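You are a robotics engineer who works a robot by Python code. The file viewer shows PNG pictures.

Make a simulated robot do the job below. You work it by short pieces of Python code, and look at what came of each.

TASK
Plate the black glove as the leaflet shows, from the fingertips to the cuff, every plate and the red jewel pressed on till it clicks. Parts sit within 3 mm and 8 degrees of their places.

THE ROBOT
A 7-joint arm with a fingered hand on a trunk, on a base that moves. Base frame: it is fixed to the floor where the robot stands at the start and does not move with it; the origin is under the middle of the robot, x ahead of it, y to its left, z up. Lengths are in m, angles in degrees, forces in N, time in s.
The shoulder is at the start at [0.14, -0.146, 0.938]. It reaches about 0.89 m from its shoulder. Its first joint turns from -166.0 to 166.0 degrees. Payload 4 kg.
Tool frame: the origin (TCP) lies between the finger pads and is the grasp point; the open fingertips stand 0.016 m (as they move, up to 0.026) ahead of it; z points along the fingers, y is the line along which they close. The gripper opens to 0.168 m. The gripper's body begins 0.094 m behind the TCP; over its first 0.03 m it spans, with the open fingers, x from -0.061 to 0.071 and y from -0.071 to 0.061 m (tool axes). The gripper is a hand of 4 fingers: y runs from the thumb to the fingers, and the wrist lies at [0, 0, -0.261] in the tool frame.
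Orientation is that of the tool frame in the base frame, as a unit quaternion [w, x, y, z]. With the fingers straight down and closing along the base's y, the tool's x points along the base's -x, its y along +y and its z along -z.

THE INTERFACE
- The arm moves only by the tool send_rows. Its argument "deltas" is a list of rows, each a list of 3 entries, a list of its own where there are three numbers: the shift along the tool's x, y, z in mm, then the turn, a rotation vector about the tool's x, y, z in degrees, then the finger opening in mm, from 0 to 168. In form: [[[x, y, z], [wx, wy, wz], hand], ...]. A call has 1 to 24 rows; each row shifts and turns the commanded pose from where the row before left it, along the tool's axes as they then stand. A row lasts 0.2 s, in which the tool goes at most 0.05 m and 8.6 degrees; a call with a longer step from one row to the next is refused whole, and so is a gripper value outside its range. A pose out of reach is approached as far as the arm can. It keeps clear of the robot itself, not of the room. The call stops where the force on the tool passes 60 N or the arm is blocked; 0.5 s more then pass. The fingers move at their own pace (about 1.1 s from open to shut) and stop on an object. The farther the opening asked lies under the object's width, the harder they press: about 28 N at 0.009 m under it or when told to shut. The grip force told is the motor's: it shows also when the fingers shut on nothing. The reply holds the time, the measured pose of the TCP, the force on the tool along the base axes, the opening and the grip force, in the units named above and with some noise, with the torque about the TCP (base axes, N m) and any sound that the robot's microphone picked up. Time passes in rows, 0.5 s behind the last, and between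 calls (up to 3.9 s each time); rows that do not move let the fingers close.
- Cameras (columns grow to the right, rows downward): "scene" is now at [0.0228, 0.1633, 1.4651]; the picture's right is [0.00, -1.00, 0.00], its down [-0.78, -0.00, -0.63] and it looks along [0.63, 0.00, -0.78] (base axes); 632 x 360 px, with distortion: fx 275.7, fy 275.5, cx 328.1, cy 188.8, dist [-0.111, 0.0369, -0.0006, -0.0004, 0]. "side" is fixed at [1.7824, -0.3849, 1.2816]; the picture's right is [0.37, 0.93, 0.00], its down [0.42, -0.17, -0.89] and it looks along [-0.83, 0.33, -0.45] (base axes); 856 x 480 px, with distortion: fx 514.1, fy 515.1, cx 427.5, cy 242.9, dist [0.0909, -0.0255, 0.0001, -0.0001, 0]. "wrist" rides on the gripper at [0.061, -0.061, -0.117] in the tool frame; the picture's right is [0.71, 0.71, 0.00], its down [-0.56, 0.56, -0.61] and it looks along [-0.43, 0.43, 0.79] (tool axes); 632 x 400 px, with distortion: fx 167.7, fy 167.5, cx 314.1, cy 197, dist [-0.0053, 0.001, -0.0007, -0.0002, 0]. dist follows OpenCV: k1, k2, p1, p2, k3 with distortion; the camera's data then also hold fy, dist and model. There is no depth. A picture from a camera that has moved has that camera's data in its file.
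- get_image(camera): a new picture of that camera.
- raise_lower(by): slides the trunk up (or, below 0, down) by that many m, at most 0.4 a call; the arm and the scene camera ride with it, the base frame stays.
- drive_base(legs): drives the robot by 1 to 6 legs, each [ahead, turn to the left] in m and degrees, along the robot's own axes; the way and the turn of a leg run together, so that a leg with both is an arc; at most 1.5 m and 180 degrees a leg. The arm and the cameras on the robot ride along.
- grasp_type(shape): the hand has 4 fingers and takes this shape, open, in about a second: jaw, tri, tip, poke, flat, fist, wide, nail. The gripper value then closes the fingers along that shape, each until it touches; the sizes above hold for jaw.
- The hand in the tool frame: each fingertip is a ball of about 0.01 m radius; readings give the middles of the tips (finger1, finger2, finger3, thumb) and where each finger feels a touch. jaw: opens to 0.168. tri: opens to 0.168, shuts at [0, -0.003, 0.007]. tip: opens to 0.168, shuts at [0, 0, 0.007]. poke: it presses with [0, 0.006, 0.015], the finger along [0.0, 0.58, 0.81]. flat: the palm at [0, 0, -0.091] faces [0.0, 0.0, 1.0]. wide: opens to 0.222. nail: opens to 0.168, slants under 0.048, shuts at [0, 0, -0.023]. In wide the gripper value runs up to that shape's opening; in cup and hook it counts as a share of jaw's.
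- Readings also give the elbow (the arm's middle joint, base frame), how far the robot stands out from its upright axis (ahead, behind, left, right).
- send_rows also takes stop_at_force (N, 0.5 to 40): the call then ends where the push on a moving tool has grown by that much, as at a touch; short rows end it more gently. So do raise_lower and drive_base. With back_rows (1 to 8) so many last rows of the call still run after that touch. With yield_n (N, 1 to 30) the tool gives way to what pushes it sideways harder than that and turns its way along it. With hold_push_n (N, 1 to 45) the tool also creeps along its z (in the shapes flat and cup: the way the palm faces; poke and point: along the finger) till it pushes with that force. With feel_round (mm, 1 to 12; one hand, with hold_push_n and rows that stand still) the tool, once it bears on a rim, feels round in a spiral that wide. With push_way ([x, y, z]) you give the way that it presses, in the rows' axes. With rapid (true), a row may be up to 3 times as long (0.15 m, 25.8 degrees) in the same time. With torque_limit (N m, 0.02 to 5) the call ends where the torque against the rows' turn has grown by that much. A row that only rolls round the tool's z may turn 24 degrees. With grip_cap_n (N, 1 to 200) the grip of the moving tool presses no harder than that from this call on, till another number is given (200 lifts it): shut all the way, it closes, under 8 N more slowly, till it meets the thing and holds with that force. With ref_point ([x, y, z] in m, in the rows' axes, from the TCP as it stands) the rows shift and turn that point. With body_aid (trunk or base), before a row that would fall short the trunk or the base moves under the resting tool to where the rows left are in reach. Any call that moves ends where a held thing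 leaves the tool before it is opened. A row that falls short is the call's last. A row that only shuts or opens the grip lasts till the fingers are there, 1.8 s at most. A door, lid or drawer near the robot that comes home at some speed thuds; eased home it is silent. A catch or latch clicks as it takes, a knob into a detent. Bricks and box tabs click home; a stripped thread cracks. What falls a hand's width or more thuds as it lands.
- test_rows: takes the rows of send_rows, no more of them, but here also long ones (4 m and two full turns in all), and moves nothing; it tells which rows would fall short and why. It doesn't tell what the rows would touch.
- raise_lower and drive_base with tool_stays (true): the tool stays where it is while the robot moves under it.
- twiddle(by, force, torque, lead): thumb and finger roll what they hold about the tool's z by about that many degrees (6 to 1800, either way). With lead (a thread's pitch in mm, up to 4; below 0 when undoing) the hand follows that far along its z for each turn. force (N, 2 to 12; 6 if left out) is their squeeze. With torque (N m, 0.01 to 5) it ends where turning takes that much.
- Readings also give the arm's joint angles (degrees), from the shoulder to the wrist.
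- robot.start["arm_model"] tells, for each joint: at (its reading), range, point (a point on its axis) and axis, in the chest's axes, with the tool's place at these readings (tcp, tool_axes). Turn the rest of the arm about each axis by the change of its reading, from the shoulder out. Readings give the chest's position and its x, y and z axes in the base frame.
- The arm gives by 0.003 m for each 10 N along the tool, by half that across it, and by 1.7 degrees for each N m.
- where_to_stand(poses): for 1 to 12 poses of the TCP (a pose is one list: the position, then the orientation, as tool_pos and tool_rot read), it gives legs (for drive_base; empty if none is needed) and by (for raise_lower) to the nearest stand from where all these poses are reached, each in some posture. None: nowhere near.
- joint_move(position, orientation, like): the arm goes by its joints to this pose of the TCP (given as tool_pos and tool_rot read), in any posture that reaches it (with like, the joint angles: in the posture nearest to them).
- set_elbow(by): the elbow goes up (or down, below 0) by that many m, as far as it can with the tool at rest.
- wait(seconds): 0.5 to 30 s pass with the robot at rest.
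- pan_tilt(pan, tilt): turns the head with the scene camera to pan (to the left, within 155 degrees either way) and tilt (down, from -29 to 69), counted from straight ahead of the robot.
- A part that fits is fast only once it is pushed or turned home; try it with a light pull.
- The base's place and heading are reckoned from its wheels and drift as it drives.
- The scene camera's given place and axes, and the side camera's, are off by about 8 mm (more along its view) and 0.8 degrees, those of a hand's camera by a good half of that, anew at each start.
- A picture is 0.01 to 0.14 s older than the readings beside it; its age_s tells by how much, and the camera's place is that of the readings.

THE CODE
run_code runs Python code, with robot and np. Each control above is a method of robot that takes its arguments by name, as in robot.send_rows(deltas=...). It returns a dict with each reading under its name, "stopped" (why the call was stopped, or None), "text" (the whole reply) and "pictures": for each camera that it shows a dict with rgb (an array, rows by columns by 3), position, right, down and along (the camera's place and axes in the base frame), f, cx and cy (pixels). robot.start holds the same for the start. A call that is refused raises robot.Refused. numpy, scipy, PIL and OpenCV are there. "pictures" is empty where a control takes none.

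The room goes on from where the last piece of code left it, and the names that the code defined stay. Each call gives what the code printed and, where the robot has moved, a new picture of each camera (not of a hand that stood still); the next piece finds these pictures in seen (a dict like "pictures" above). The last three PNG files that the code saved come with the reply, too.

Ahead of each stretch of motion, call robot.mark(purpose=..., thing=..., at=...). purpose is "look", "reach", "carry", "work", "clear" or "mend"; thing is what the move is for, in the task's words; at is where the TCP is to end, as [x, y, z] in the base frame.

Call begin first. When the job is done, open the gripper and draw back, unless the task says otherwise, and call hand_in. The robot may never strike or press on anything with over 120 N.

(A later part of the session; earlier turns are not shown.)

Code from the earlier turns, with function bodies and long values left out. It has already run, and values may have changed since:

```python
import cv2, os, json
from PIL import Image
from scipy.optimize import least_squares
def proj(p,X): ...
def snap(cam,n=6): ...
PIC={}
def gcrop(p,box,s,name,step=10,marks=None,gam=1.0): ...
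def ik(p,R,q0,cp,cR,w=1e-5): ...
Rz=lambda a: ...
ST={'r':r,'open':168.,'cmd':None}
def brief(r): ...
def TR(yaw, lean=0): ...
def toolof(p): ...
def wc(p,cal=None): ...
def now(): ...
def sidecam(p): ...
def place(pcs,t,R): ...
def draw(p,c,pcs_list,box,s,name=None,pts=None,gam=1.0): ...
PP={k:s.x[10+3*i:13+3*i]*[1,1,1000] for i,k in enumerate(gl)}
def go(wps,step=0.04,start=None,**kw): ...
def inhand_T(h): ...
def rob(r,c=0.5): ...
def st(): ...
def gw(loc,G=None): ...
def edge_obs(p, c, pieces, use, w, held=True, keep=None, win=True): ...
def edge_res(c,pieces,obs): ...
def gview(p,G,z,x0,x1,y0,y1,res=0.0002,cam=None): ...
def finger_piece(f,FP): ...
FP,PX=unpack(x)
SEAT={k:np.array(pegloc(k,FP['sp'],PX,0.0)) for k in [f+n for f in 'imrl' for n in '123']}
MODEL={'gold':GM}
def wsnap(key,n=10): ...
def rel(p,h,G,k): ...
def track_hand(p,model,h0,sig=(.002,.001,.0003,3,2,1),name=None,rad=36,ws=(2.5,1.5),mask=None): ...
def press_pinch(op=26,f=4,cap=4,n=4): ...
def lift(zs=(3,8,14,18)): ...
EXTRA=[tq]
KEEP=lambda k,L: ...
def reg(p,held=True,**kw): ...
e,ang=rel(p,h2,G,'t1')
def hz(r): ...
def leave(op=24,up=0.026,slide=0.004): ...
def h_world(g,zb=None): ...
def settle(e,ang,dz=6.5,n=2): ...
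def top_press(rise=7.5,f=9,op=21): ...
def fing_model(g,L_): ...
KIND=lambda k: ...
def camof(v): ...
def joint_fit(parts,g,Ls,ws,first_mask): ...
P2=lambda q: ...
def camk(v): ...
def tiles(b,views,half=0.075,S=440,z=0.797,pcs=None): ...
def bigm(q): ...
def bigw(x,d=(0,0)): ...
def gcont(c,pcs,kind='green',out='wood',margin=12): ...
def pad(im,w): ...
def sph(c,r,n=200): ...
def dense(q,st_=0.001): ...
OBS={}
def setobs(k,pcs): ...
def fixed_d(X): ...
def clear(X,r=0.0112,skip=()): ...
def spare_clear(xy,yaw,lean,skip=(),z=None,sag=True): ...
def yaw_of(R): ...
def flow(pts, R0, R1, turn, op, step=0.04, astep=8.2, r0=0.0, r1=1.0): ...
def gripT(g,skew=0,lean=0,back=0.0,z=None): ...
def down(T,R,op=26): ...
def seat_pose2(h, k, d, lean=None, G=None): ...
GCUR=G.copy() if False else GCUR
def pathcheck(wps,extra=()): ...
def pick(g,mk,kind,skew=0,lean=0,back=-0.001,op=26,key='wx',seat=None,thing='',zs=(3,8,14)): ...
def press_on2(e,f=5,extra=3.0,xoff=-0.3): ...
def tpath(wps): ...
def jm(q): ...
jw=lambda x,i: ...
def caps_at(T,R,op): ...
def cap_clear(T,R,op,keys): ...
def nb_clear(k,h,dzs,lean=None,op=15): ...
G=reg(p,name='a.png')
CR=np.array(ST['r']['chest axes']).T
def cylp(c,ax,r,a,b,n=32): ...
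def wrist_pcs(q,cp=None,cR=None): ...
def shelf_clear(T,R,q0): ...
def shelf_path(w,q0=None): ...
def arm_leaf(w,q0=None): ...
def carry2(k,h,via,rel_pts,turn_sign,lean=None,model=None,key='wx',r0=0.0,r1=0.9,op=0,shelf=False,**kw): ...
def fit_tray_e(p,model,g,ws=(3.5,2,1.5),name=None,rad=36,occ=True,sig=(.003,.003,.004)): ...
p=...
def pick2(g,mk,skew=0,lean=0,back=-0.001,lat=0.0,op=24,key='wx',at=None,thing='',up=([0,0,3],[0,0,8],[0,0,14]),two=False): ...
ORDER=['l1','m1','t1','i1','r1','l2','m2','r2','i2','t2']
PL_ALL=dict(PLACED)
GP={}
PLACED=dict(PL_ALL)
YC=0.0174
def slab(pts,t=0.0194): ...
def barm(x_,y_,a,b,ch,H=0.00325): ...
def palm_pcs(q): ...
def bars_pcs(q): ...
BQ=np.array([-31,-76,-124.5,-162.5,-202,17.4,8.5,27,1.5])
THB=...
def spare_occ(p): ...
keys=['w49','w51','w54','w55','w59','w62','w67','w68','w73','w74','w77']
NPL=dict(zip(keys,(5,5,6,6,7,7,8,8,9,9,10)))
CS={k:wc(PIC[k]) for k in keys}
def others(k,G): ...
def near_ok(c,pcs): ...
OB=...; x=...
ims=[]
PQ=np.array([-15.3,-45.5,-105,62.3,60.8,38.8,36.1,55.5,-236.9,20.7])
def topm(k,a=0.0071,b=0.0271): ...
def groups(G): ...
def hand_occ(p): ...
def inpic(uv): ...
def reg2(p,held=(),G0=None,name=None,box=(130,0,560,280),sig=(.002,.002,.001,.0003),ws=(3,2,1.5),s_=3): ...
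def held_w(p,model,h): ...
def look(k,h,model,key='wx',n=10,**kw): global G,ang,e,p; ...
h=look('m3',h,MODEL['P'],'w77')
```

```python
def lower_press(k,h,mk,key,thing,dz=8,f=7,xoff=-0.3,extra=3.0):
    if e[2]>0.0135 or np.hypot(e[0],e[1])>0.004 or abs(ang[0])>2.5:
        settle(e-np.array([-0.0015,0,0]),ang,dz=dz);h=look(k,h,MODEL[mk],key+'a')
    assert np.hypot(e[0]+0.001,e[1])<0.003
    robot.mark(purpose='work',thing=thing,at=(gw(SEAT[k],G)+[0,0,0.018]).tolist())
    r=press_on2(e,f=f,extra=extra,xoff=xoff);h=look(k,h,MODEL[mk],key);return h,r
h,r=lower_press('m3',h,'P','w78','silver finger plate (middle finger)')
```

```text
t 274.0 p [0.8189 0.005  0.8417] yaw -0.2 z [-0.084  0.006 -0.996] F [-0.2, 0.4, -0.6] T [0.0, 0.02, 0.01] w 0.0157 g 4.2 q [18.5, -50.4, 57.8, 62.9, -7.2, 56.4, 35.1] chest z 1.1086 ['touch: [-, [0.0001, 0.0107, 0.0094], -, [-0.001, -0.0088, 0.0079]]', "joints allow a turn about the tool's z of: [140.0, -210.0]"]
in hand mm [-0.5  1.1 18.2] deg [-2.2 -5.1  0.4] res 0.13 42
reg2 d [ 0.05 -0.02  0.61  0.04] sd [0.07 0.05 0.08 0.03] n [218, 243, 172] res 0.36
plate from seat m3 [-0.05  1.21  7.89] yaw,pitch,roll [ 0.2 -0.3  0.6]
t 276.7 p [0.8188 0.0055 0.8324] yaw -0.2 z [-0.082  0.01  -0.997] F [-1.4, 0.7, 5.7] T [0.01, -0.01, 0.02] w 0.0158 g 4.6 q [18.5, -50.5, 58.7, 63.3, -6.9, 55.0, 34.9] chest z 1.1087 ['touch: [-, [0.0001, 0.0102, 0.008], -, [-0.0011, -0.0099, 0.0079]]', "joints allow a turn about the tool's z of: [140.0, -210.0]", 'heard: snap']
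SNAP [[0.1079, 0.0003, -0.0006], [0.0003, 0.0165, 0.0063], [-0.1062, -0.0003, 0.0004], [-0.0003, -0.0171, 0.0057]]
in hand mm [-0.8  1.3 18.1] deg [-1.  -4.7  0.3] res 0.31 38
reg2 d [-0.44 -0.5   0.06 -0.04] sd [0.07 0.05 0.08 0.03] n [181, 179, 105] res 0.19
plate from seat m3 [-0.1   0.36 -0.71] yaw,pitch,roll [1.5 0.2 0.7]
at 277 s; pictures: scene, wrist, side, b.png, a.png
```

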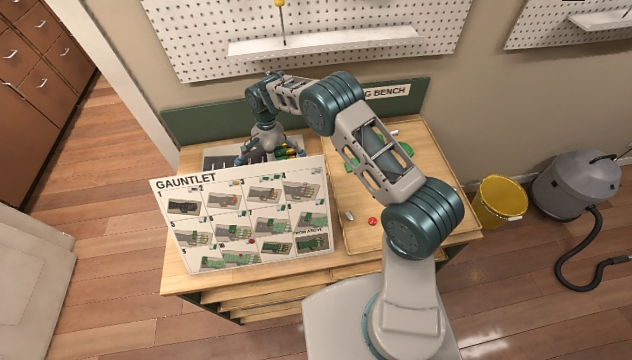

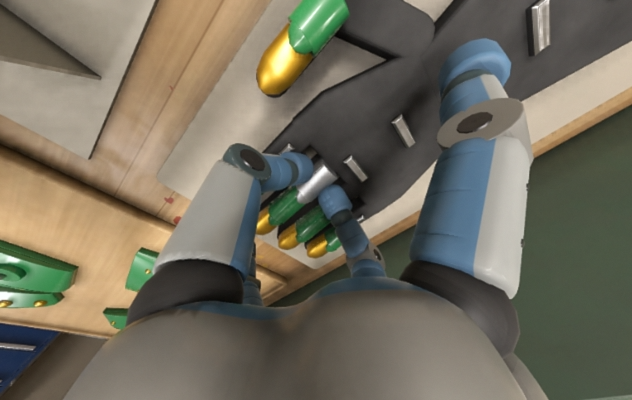

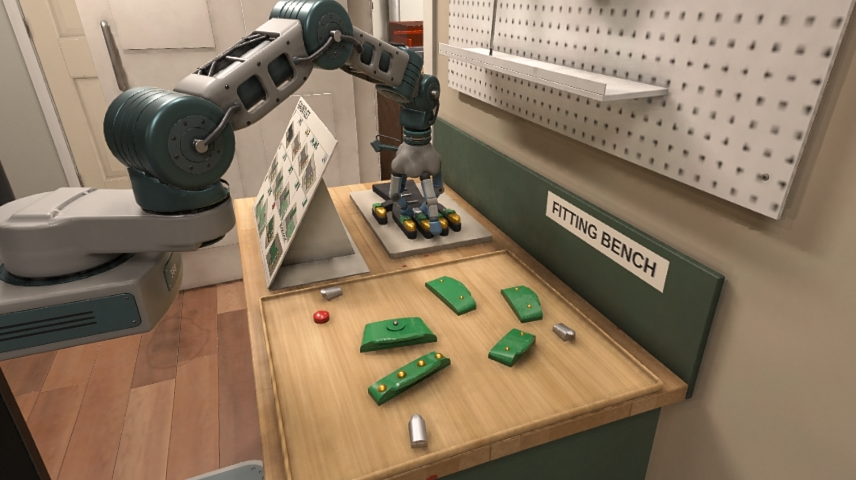

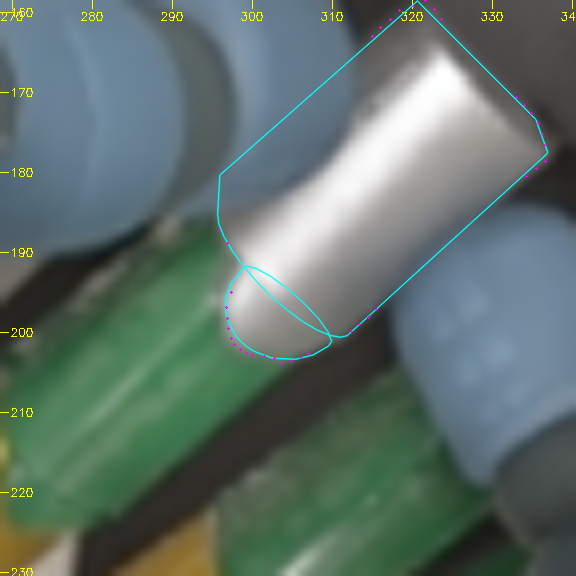

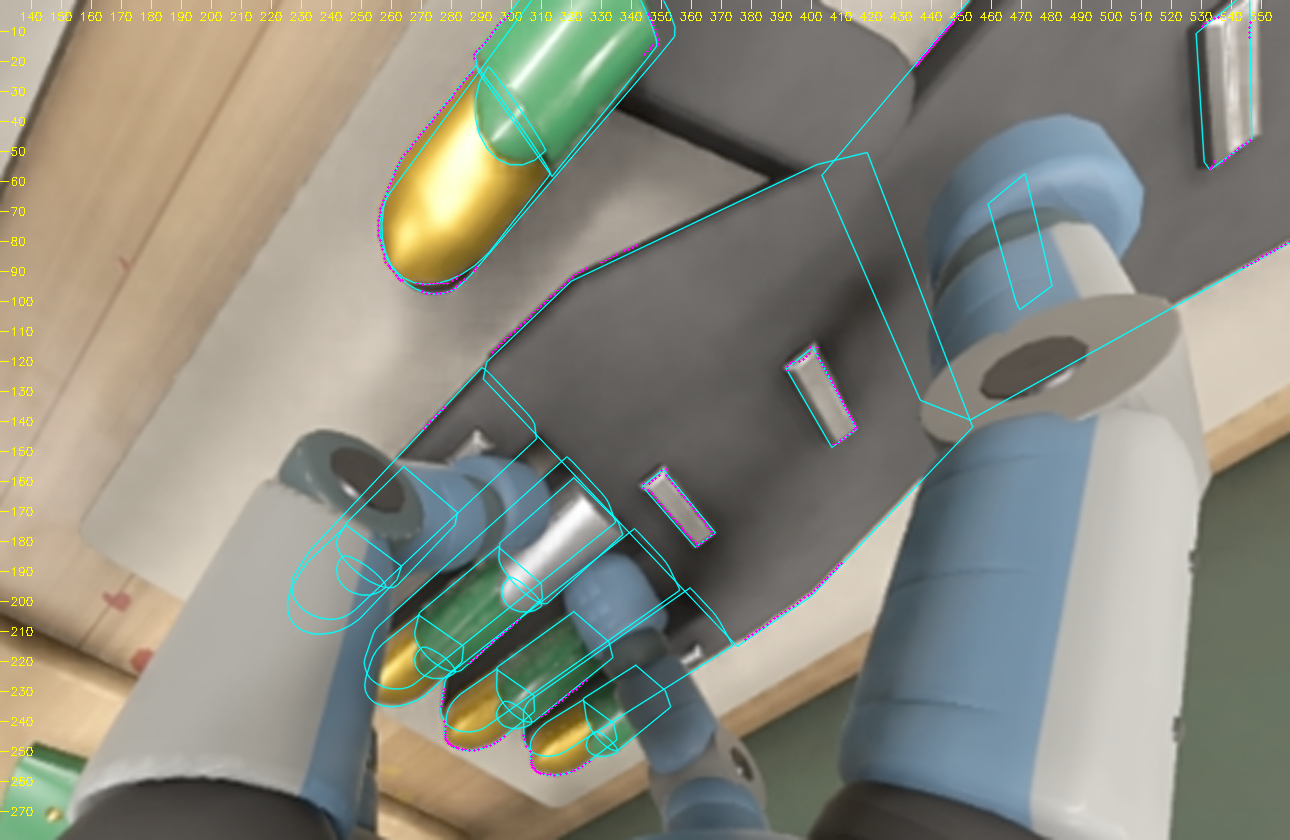

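```python
PLACED['m3']='P'
g=PP['s_r2'];T,R1=gripT(g,0,-6.5)
lv=leave(24,0.025);p0,R0=lv[-1][:2]
w=flow([p0,[0.87,-0.005,0.871],[1.0,-0.04,0.872],[1.18,-0.12,0.87],[1.36,-0.215,0.855],T+[0,0,0.026]],R0,R1,g[2]-yaw_of(R0),24,r0=0.1,r1=0.97)
if pathcheck(w)>2:
    robot.mark(purpose='clear',thing='silver finger plate (middle finger)',at=p0.tolist());go(lv)
    robot.mark(purpose='reach',thing='silver finger plate',at=T.tolist());go(w)
    p=wsnap('w79');g2=fit_tray_e(p,MODEL['P'],g,name='a.png');print(spare_clear(g2,g2[2],-6.5,('s_r2',)))
```

```text
path 23 {'leaflet': (-2.6, 8, 1), 'wall': (111.4, 8, 0), 'shelf': (50.9, 0, 13), 'tray': (24.4, 22, 2)}
at 277 s; pictures: none, as the robot has not moved
```

```python
w=flow([p0,[0.87,0.0,0.871],[1.02,-0.018,0.872],[1.18,-0.10,0.87],[1.36,-0.215,0.855],T+[0,0,0.026]],R0,R1,g[2]-yaw_of(R0),24,r0=0.12,r1=1.0)
if pathcheck(w)>5:
    robot.mark(purpose='clear',thing='silver finger plate (middle finger)',at=p0.tolist());go(lv)
    robot.mark(purpose='reach',thing='silver finger plate',at=T.tolist());go(w)
    p=wsnap('w79');g2=fit_tray_e(p,MODEL['P'],g,name='a.png');print(spare_clear(g2,g2[2],-6.5,('s_r2',)))
```

```text
path 23 {'leaflet': (30.4, 8, 1), 'wall': (87.6, 8, 0), 'shelf': (45.0, 4, 13), 'tray': (24.4, 22, 2)}
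t 278.0 p [0.8191 0.0036 0.8542] yaw -0.2 z [-0.082  0.008 -0.997] F [0.3, -0.1, 0.1] T [0.0, -0.03, 0.0] w 0.0243 g 0.1 q [18.4, -50.4, 55.9, 63.9, -7.3, 57.3, 35.5] chest z 1.1086 ["joints allow a turn about the tool's z of: [140.0, -260.0]"]
  cam-pose [0.8185 0.0036 0.8553] err mm [-0.5 -0.  -3.1] deg [-0.08 -0.21  0.03] rows 4
t 285.8 p [ 1.3853 -0.2261  0.8354] yaw 163.2 z [-0.103  0.025 -0.994] F [-0.3, 0.6, 0.8] T [0.02, -0.02, 0.01] w 0.0248 g 0.1 q [-35.5, 105.4, 86.4, 10.5, -62.6, 86.3, -173.7] chest z 1.1088 ["joints allow a turn about the tool's z of: [360.0, -10.0]"]
  cam-pose [ 1.3852 -0.2271  0.8357] err mm [-1.7 -0.9  5. ] deg [-0.33 -0.23  0.09] rows 23
fit [  1.3843  -0.2266 163.1012] res 0.1 47
[(2.8, 'kn'), (np.float64(24.4), 'bench')]
at 286 s; pictures: scene, wrist, side, a.png
```

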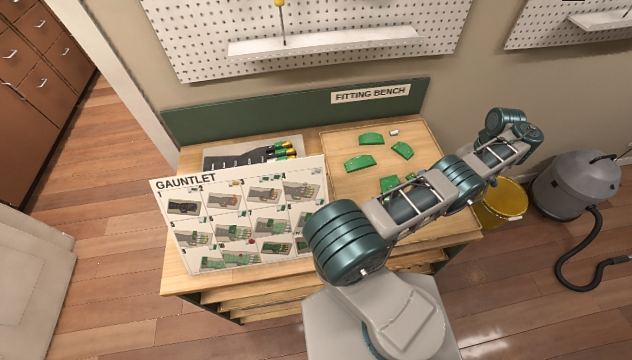

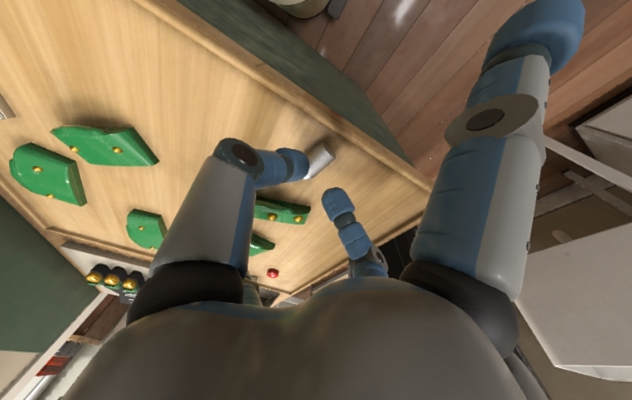

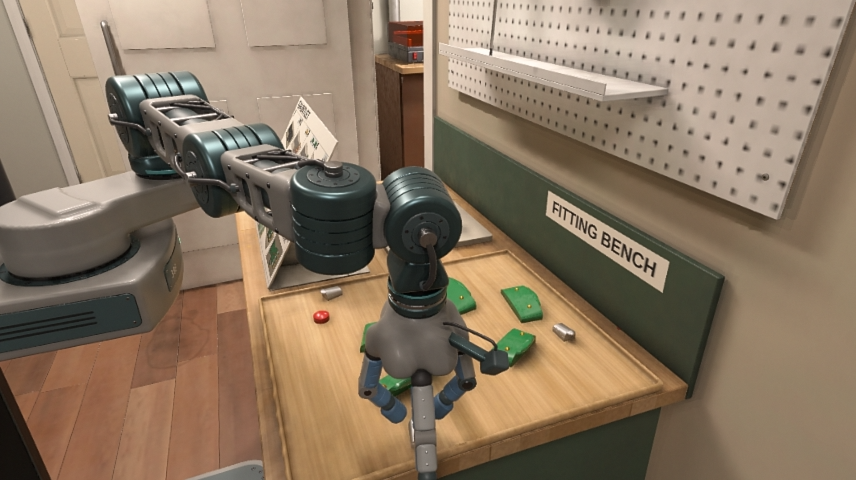

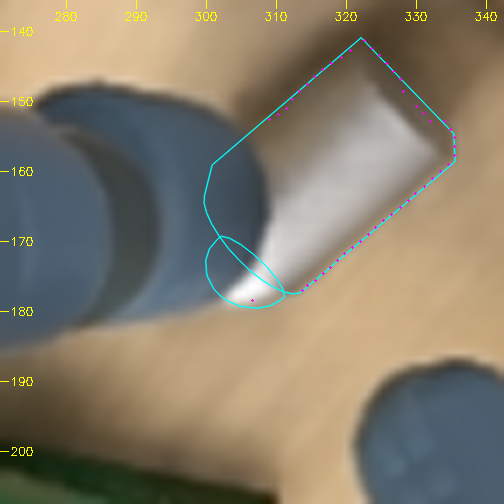

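```python
g=g2;T,R1=gripT(g,0,-6.5,back=-0.001)
tpath([(T+[0,0,0.012],R1,24),(T,R1,24),(T+[0,0,0.025],R1,24)])
q=np.array(ST['r']['joint angles']);print(ST['r']['elbow'] if 'elbow' in ST['r'] else [k for k in ST['r']])
CP=np.array(ST['r']['chest position'])
for dz in (0.03,0.012,0):
    q,e_=ik(T+[0,0,dz],R1,q,CP,CR);print(q.round(1),e_)
c=sidecam(snap('side',6));Image.fromarray(np.hstack([gcrop(c,(240,80,380,300),4,None),gcrop(PIC['s47'],(240,80,380,300),4,None)])).save('a.png')
```

```text
3 every row is in reach
[1.1973, -0.372, 1.0886]
[ -35.1  105.2   86.6   10.5  -64.5   86.  -172. ] 8.803946872263627e-08
[ -34.1  104.3   90.6    6.4  -65.3   86.1 -171.3] 4.215668167473329e-07
[ -33.6  103.8   93.2    3.9  -64.7   86.1 -171.9] 2.3039884472101555e-07
at 286 s; pictures: scene, wrist, side, a.png
```

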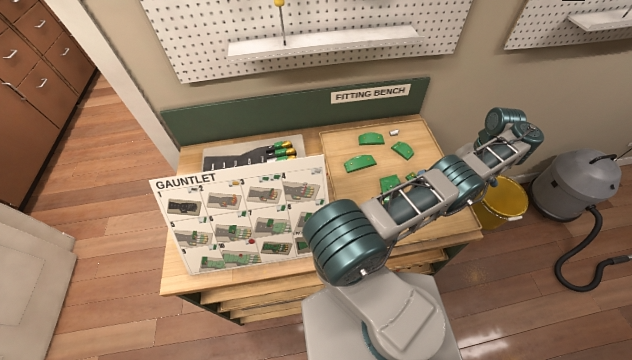

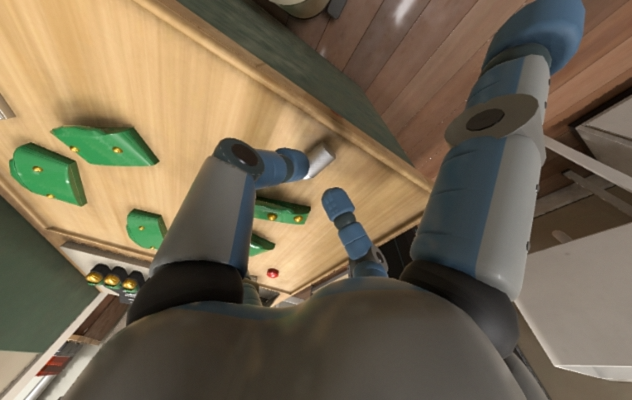

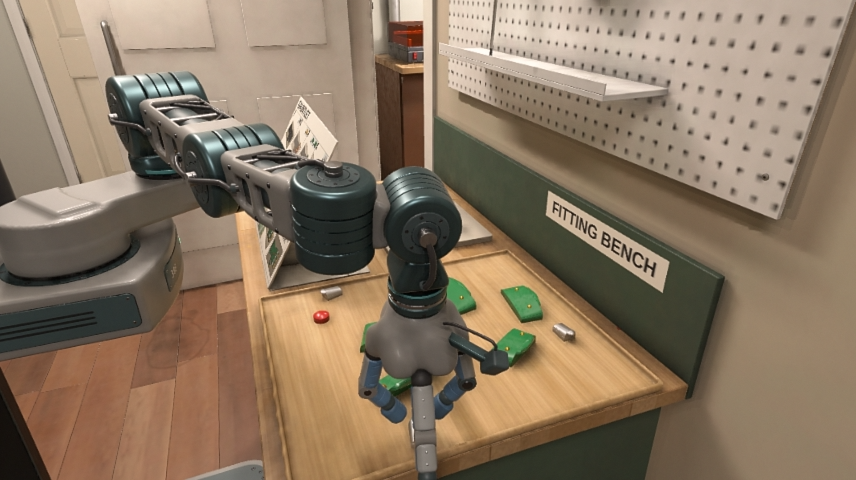

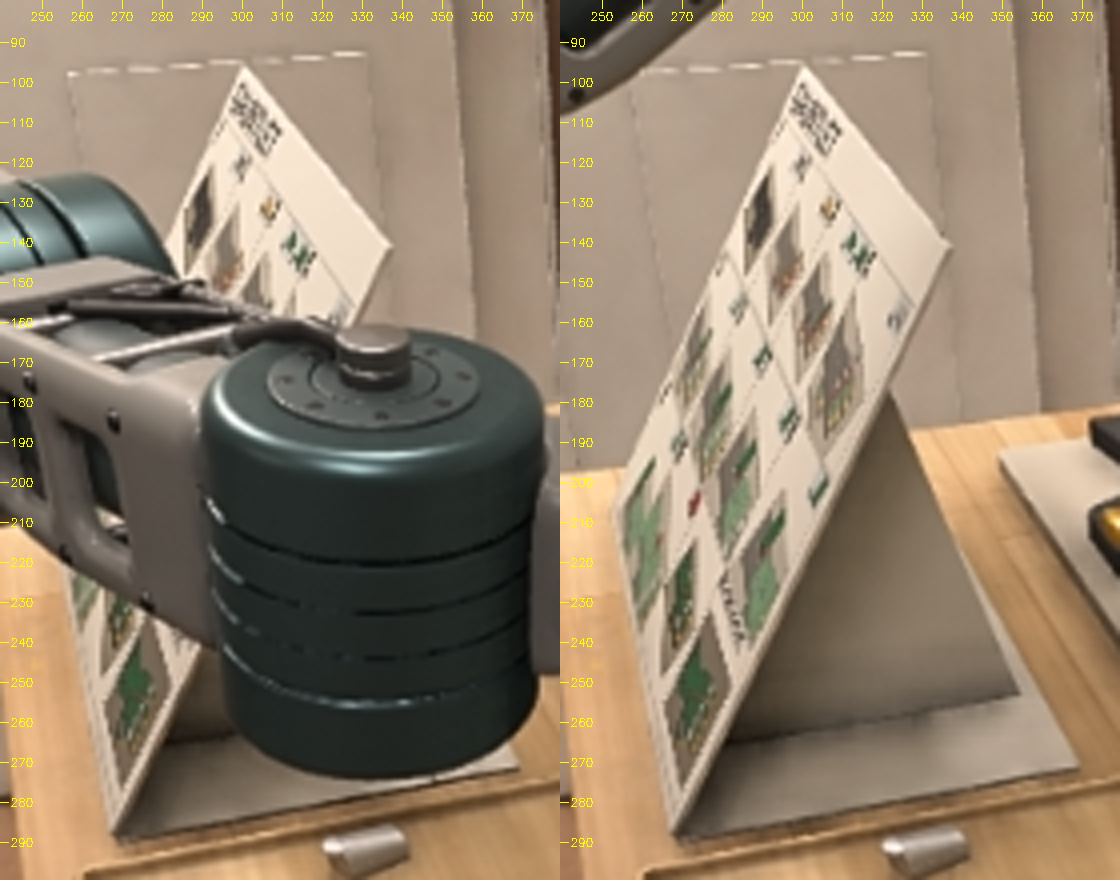

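```python
go([(T+[0,0,0.014],R1,24,0.007)])
go([(T+[0,0,0.003],R1,24,0.004)])
p=wsnap('w80');g3=fit_tray_e(p,MODEL['P'],g,name='a.png');print(h_world(g3))
```

```text
t 286.8 p [ 1.3847 -0.2269  0.8184] yaw 163.0 z [-0.109  0.041 -0.993] F [0.4, 0.9, 0.7] T [-0.01, -0.01, -0.01] w 0.0248 g 0.0 q [-33.0, 103.6, 90.3, 6.8, -67.6, 85.8, -169.3] chest z 1.1088 ["joints allow a turn about the tool's z of: [360.0, -10.0]"]
  cam-pose [ 1.3842 -0.2264  0.8191] err mm [0.2 0.2 0.3] deg [ 0.33  0.15 -0.14] rows 3
t 287.7 p [ 1.3849 -0.2249  0.8053] yaw 163.1 z [-0.105  0.03  -0.994] F [-0.3, 0.1, -0.1] T [0.02, 0.02, 0.0] w 0.0248 g 0.1 q [-32.7, 102.9, 93.3, 3.4, -66.9, 86.4, -169.5] chest z 1.1088 ["joints allow a turn about the tool's z of: [360.0, -10.0]"]
  cam-pose [ 1.3842 -0.2258  0.8052] err mm [ 0.1  0.7 -2.6] deg [-0.23 -0.23 -0.08] rows 3
fit [  1.3858  -0.2265 162.4735] res 0.2 47
[ 0.0038  0.0001  0.0187 -0.5505  6.2131 -0.2159]
at 288 s; pictures: scene, wrist, side, a.png
```

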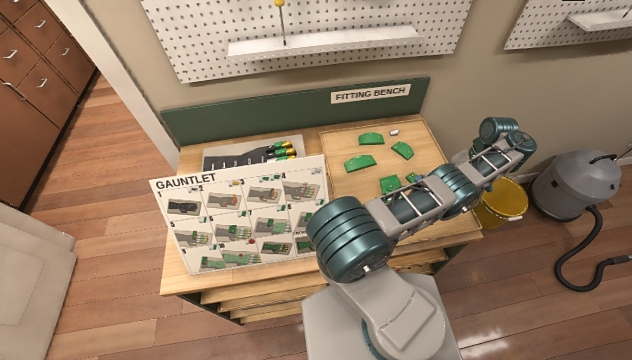

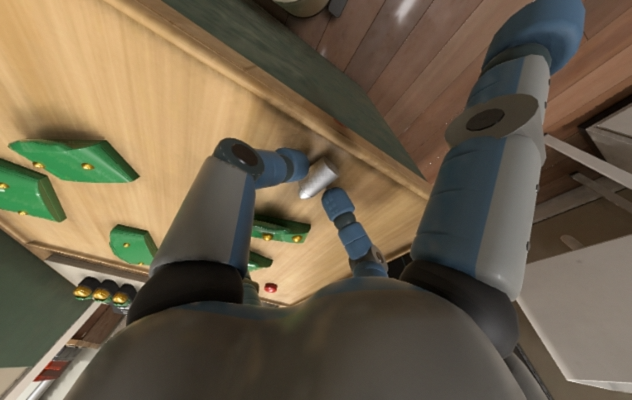

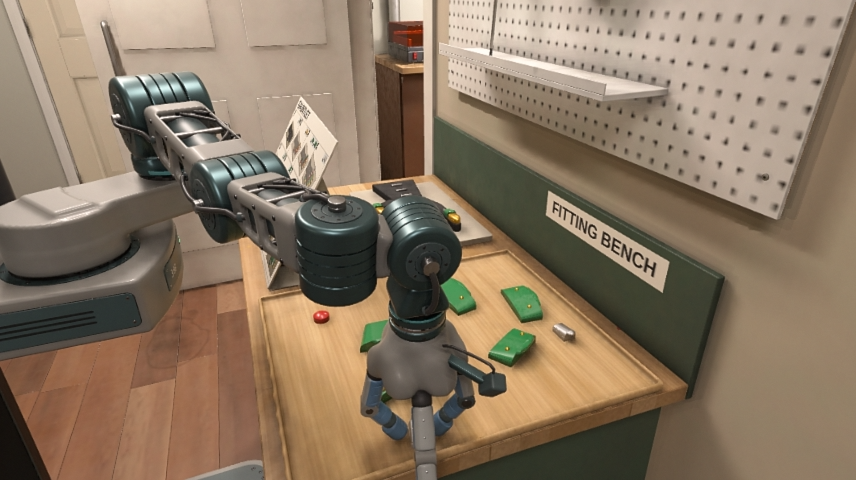

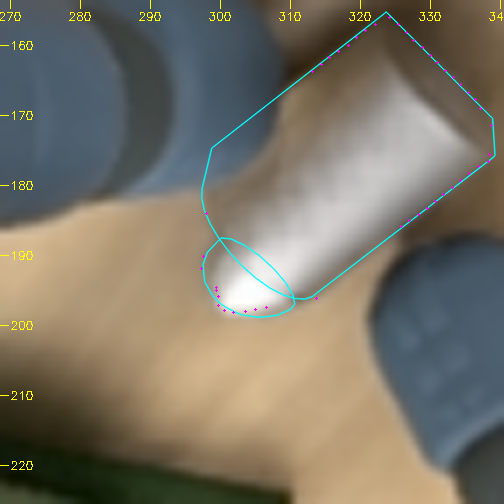

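```python
r=press_pinch(24,n=3);h0=h_world(g3);h0[1]=0.001;print(h0)
robot.mark(purpose='carry',thing='silver finger plate',at=(gw(SEAT['l3'],GCUR)+[0,0,0.018]).tolist())
r=lift((3,8,14));p=wsnap('w81');h0[2]=hz(r)
h,im=track_hand(p,MODEL['P'],h0,sig=(.003,.0015,.0003,4,2,1),ws=(3.5,2.5,1.5),name='b.png')
```

```text
t 289.4 p [ 1.3853 -0.2262  0.8038] yaw 163.1 z [-0.103  0.029 -0.994] F [-0.1, 0.5, 4.0] T [-0.02, -0.04, 0.02] w 0.0181 g 3.9 q [-32.5, 102.7, 93.9, 2.8, -66.8, 86.4, -169.6] chest z 1.1088 ['mean force: [-0.52, -0.12, 3.37]', 'touch: [-, [0.0019, 0.0132, 0.0114], -, [0.002, -0.0118, 0.0114]]', "joints allow a turn about the tool's z of: [360.0, 0.0]"]
  tips [[0.1164, 0.0, -0.0072], [0.0001, 0.0171, 0.0059], [-0.1174, 0.0001, -0.0073], [0.0002, -0.0173, 0.006]]
[ 0.0033  0.001   0.0166 -0.55    6.1498 -0.1583]
t 290.4 p [ 1.3842 -0.2255  0.8279] yaw 163.1 z [-0.103  0.027 -0.994] F [0.5, -0.4, -0.6] T [0.01, 0.02, -0.01] w 0.0174 g 3.7 q [-33.2, 103.3, 88.7, 7.8, -68.1, 86.4, -168.2] chest z 1.1088 ['touch: [-, [-0.0007, 0.0105, 0.0079], -, [-0.0008, -0.0098, 0.0082]]', "joints allow a turn about the tool's z of: [360.0, -10.0]"]
  tips [[0.1075, 0.0003, -0.0007], [0.0001, 0.0171, 0.0059], [-0.1084, -0.0005, -0.0011], [0.0002, -0.0173, 0.006]]
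in hand mm [ 3.   0.9 18.1] deg [ 0.5  5.9 -0.2] res 0.1 45
at 290 s; pictures: scene, wrist, side, b.png
```

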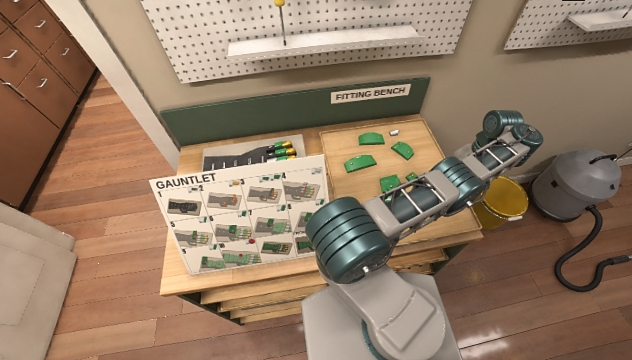

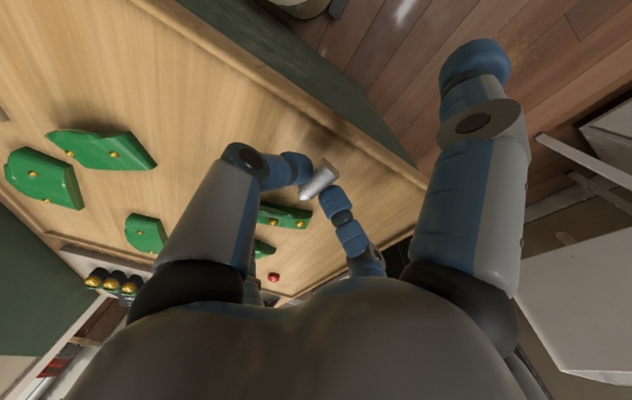

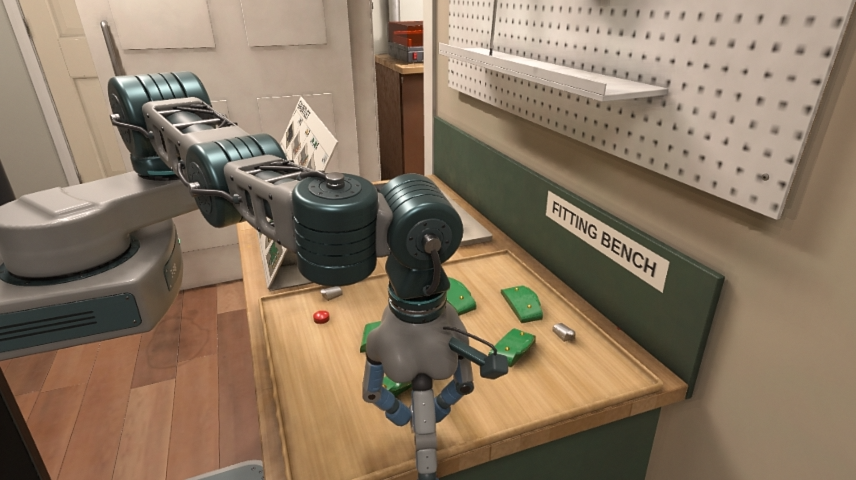

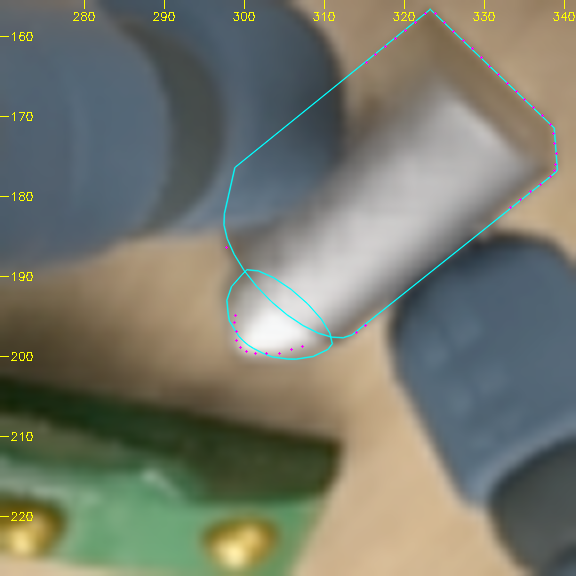

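```python
OBS.pop('s_r2')
p0=st();R0=ST['R'];w=flow([p0,[1.36,-0.21,0.858],[1.26,-0.13,0.872],[1.15,-0.055,0.873]],R0,TR(50,-3),50-yaw_of(R0),0)
pathcheck(w);tpath([x_[:3] for x_ in w[2::3]+w[-1:]]);r=go(w);print(r['elbow'])
```

```text
path 14 {'leaflet': (94.5, 13, 1), 'wall': (109.9, 12, 0), 'shelf': (96.6, 13, 13), 'tray': (42.7, 0, 3)}
5 every row is in reach
t 293.8 p [ 1.1488 -0.0553  0.8748] yaw 50.1 z [ 0.03   0.04  -0.999] F [0.0, 0.8, -0.5] T [-0.01, 0.01, -0.04] w 0.0174 g 4.2 q [-79.0, 104.7, 78.0, 17.9, 3.3, 81.2, -82.0] chest z 1.1088 ['touch: [-, [0.0001, 0.0103, 0.0075], -, [0.0003, -0.0096, 0.0087]]', "joints allow a turn about the tool's z of: [280.0, -110.0]"]
  cam-pose [ 1.1501 -0.0556  0.8748] err mm [ 0.1 -0.6  1.8] deg [0.01 0.11 0.04] rows 14
[0.9965, -0.3168, 1.1251]
at 294 s; pictures: scene, wrist, side
```

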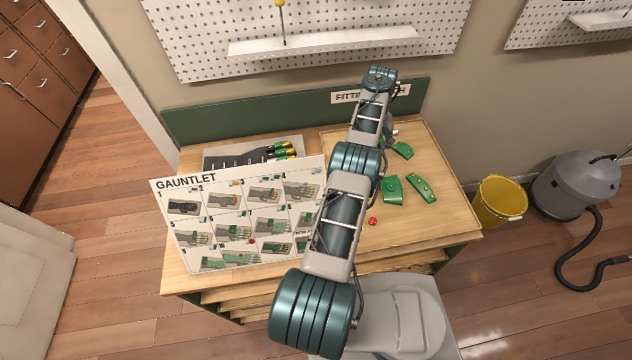

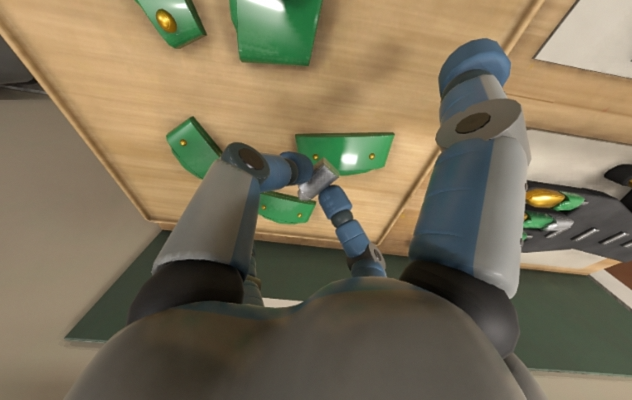

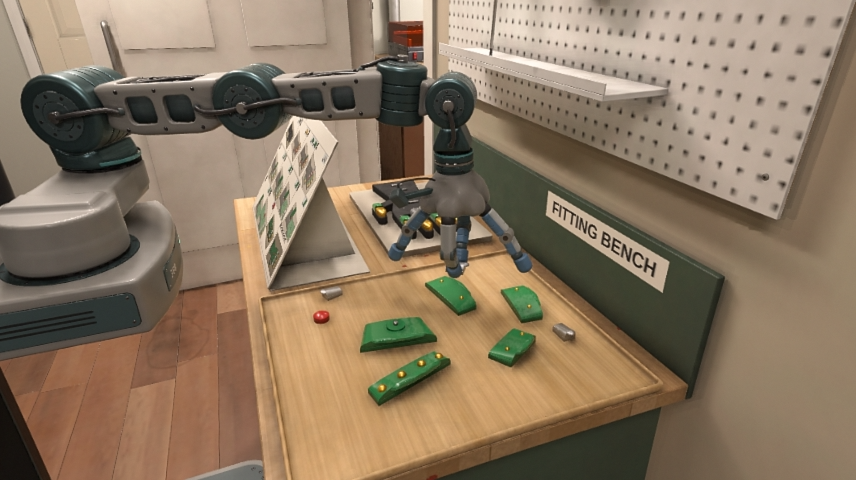

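```python
robot.mark(purpose='mend',thing='arm posture (elbow up, to clear the leaflet)',at=st().tolist())
r=robot.set_elbow(by=0.15);ST['r']=r;brief(r);print(r['elbow'],st())
```

```text
t 295.7 p [ 1.1483 -0.0553  0.8751] yaw 50.2 z [ 0.034  0.04  -0.999] F [-0.1, 0.0, 0.5] T [0.03, 0.01, 0.0] w 0.0174 g 3.9 q [-44.4, 69.9, 42.2, 84.4, 0.8, 50.5, -79.4] chest z 1.106 ['touch: [-, [0.0003, 0.0093, 0.0082], -, [0.0002, -0.0098, 0.0078]]']
[1.0188, -0.2859, 1.2795] [ 1.1496 -0.0556  0.8752]
at 296 s; pictures: scene, wrist, side
```

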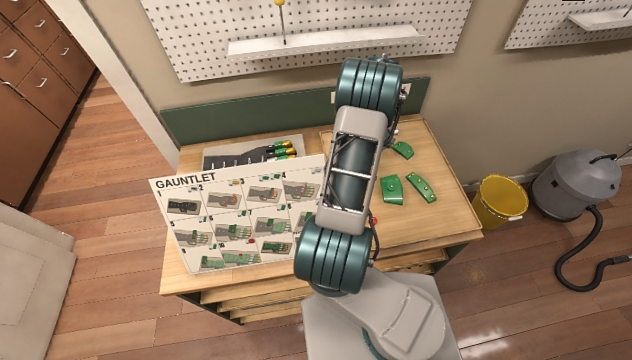

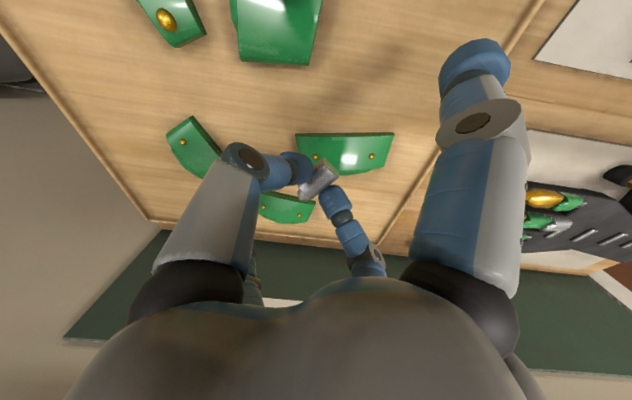

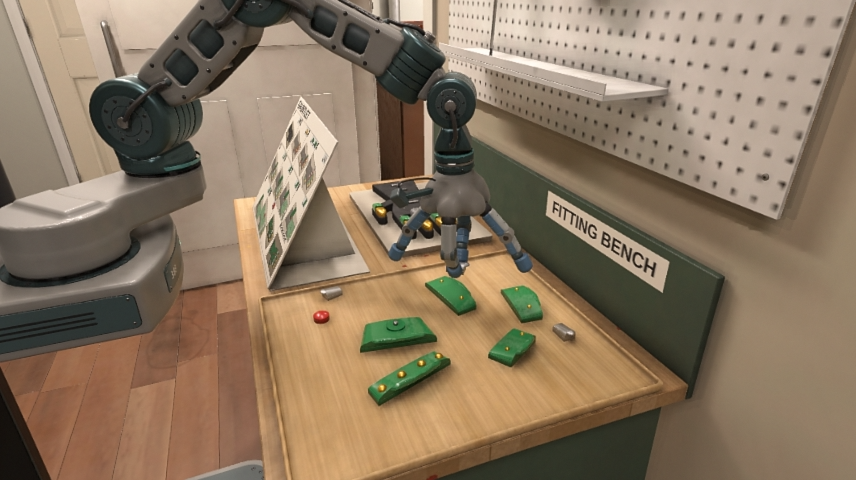

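```python
CP=np.array(ST['r']['chest position'])
robot.mark(purpose='carry',thing='silver finger plate',at=(gw(SEAT['l3'],GCUR)+[0,0,0.018]).tolist())
print(h);h=carry2('l3',h,[[1.05,-0.035,0.873],[0.90,-0.01,0.871]],[[0,-42,30],[-2,-12,18],[-2,0,13]],0,lean=-5,model=MODEL['P'],key='w82',r0=0.0,r1=0.55,shelf=True)
```

```text
[ 0.003   0.0009  0.0181  0.5426  5.8627 -0.1738]
path 14 {'leaflet': (36.0, 3, 11), 'wall': (44.9, 13, 9), 'shelf': (9.0, 12, 13)}
arm-leaflet [137, 125, 114, 106, 102, 101, 100, 99, 96, 92, 85, 76, 60, 44] [-35.  15.  72.  34.  18.  75.   4.] 0.0
shelf (conservative by 4 mm) [80.3, 77.0, 73.2, 69.2, 65.8, 62.9, 59.3, 56.8, 50.2, 37.6, 23.8, 11.0, 5.7, 6.6] [-35.  15.  72.  34.  18.  75.   4.] 0.0
t 299.1 p [0.8238 0.0754 0.8447] yaw -3.2 z [ 0.082 -0.01  -0.997] F [-0.4, -0.2, -0.7] T [0.01, 0.05, -0.03] w 0.0173 g 4.5 q [-34.4, 13.8, 72.7, 33.7, 16.7, 74.9, 4.7] chest z 1.1073 ['touch: [-, [-0.0006, 0.0099, 0.0088], -, [0.0005, -0.0101, 0.0082]]', "joints allow a turn about the tool's z of: [180.0, -180.0]"]
  cam-pose [0.8241 0.0735 0.8456] err mm [ 2.7 -0.3 -1.8] deg [-0.38  0.36  0.07] rows 15
in hand mm [ 2.9  0.8 18.1] deg [ 0.4  5.7 -0.1] res 0.16 46
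reg2 d [-0.05 -0.73  0.13  0.07] sd [0.07 0.03 0.1  0.05] n [208, 124, 102] res 0.16
plate from seat l3 [ 0.78  0.32 11.16] yaw,pitch,roll [-0.2  1.1 -0.5]
at 299 s; pictures: scene, wrist, side, b.png, a.png
```

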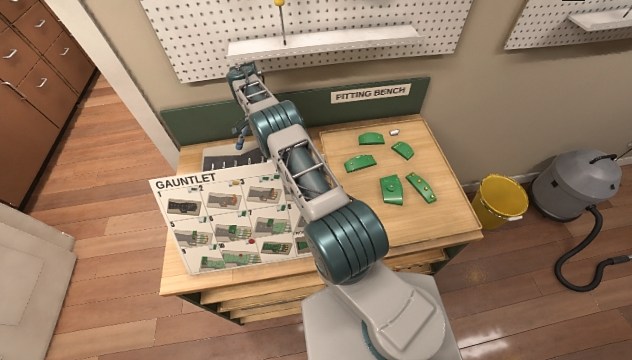

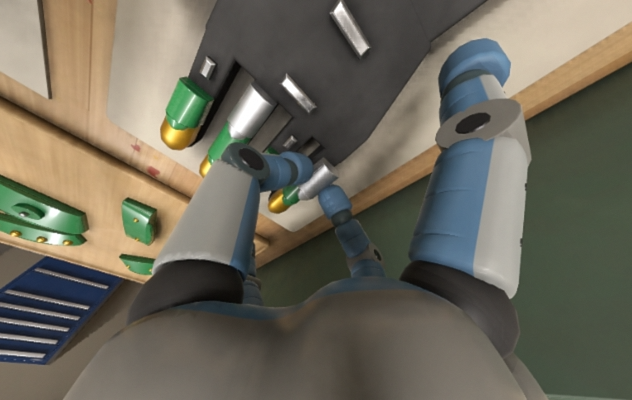

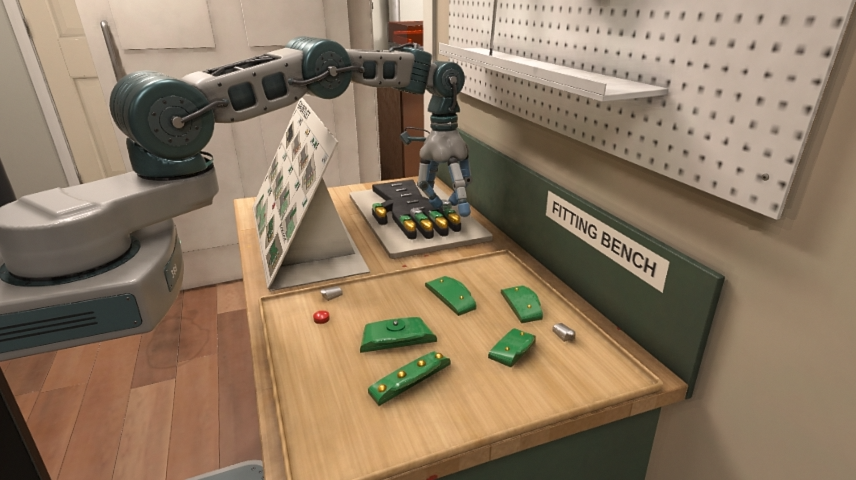

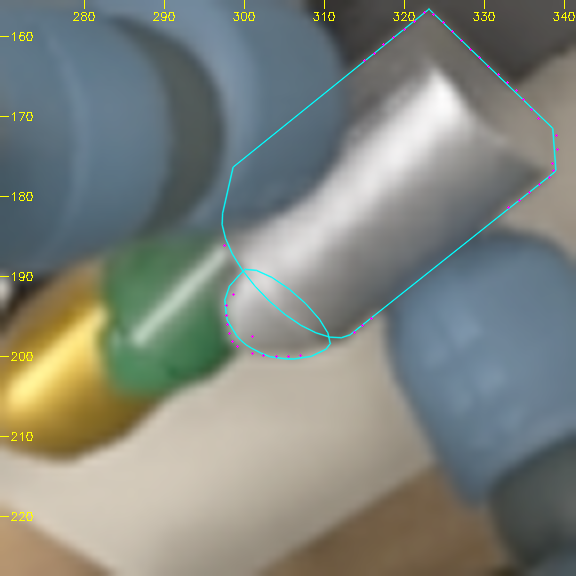

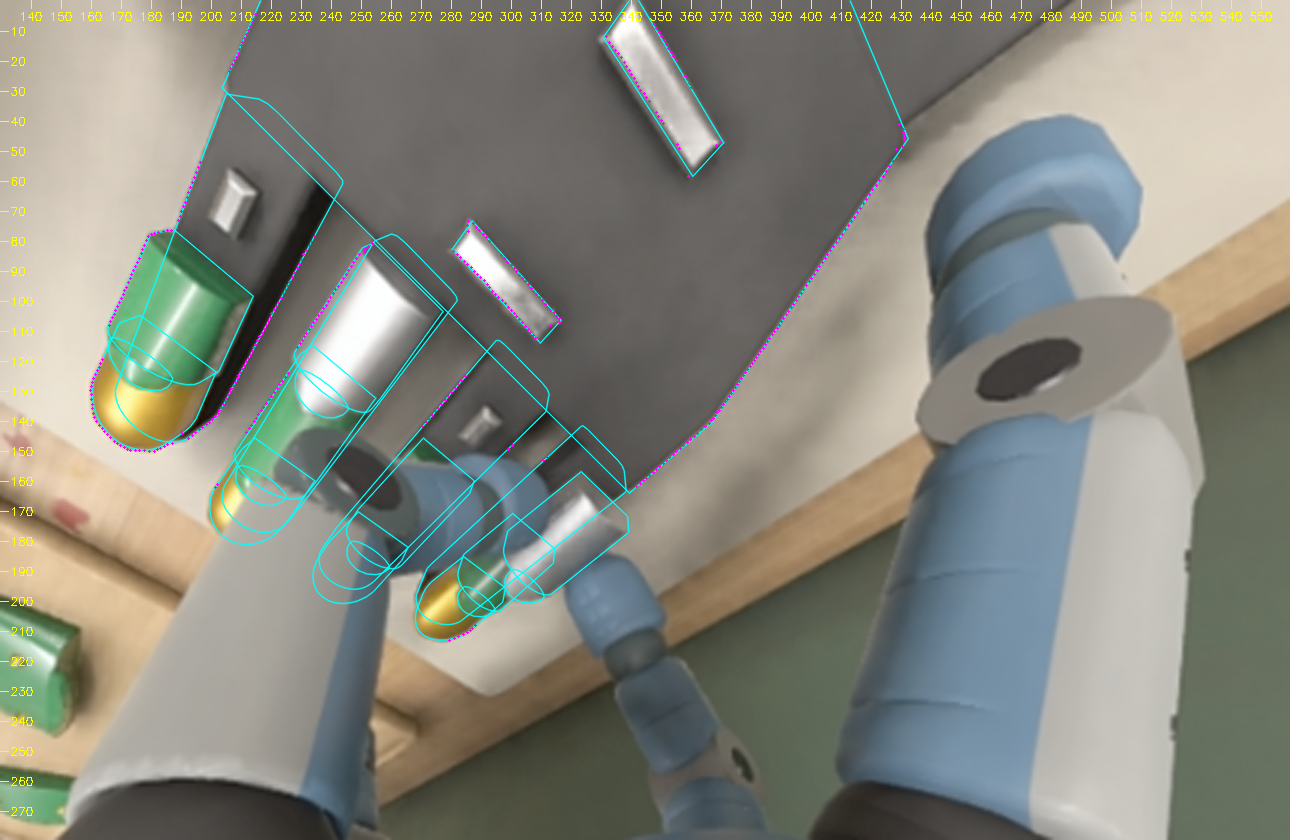

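```python
h,r=lower_press('l3',h,'P','w83','silver finger plate (little finger)',xoff=-0.5)
```

```text
t 302.0 p [0.8213 0.0756 0.8337] yaw -3.3 z [ 0.082 -0.006 -0.997] F [3.1, 0.2, 3.8] T [0.0, -0.06, 0.03] w 0.0165 g 4.7 q [-34.8, 14.3, 74.0, 33.6, 15.3, 73.6, 6.1] chest z 1.1072 ['touch: [-, [-0.0002, 0.0099, 0.0081], -, [-0.0006, -0.0098, 0.008]]', "joints allow a turn about the tool's z of: [180.0, -180.0]", 'heard: snap']
SNAP [[0.1112, -0.0007, -0.0031], [0.0001, 0.0171, 0.0059], [-0.1115, 0.0001, -0.0034], [0.0002, -0.0173, 0.006]]
in hand mm [ 1.6  0.8 18. ] deg [ 1.8  5.4 -0.2] res 0.16 43
reg2 d [-0.62 -0.26  0.23 -0.2 ] sd [0.06 0.03 0.08 0.04] n [211, 135, 96] res 0.12
code25:39: RuntimeWarning: invalid value encountered in cast
  for h in outline(c,pcs): cv2.polylines(im,[np.round((h-box[:2]+.5)*s*8).astype(np.int32)],True,(0,255,255),1,cv2.LINE_AA,3)
plate from seat l3 [-0.19  0.22 -0.22] yaw,pitch,roll [ 1.3  0.7 -0.5]
at 302 s; pictures: scene, wrist, side, b.png, a.png
```

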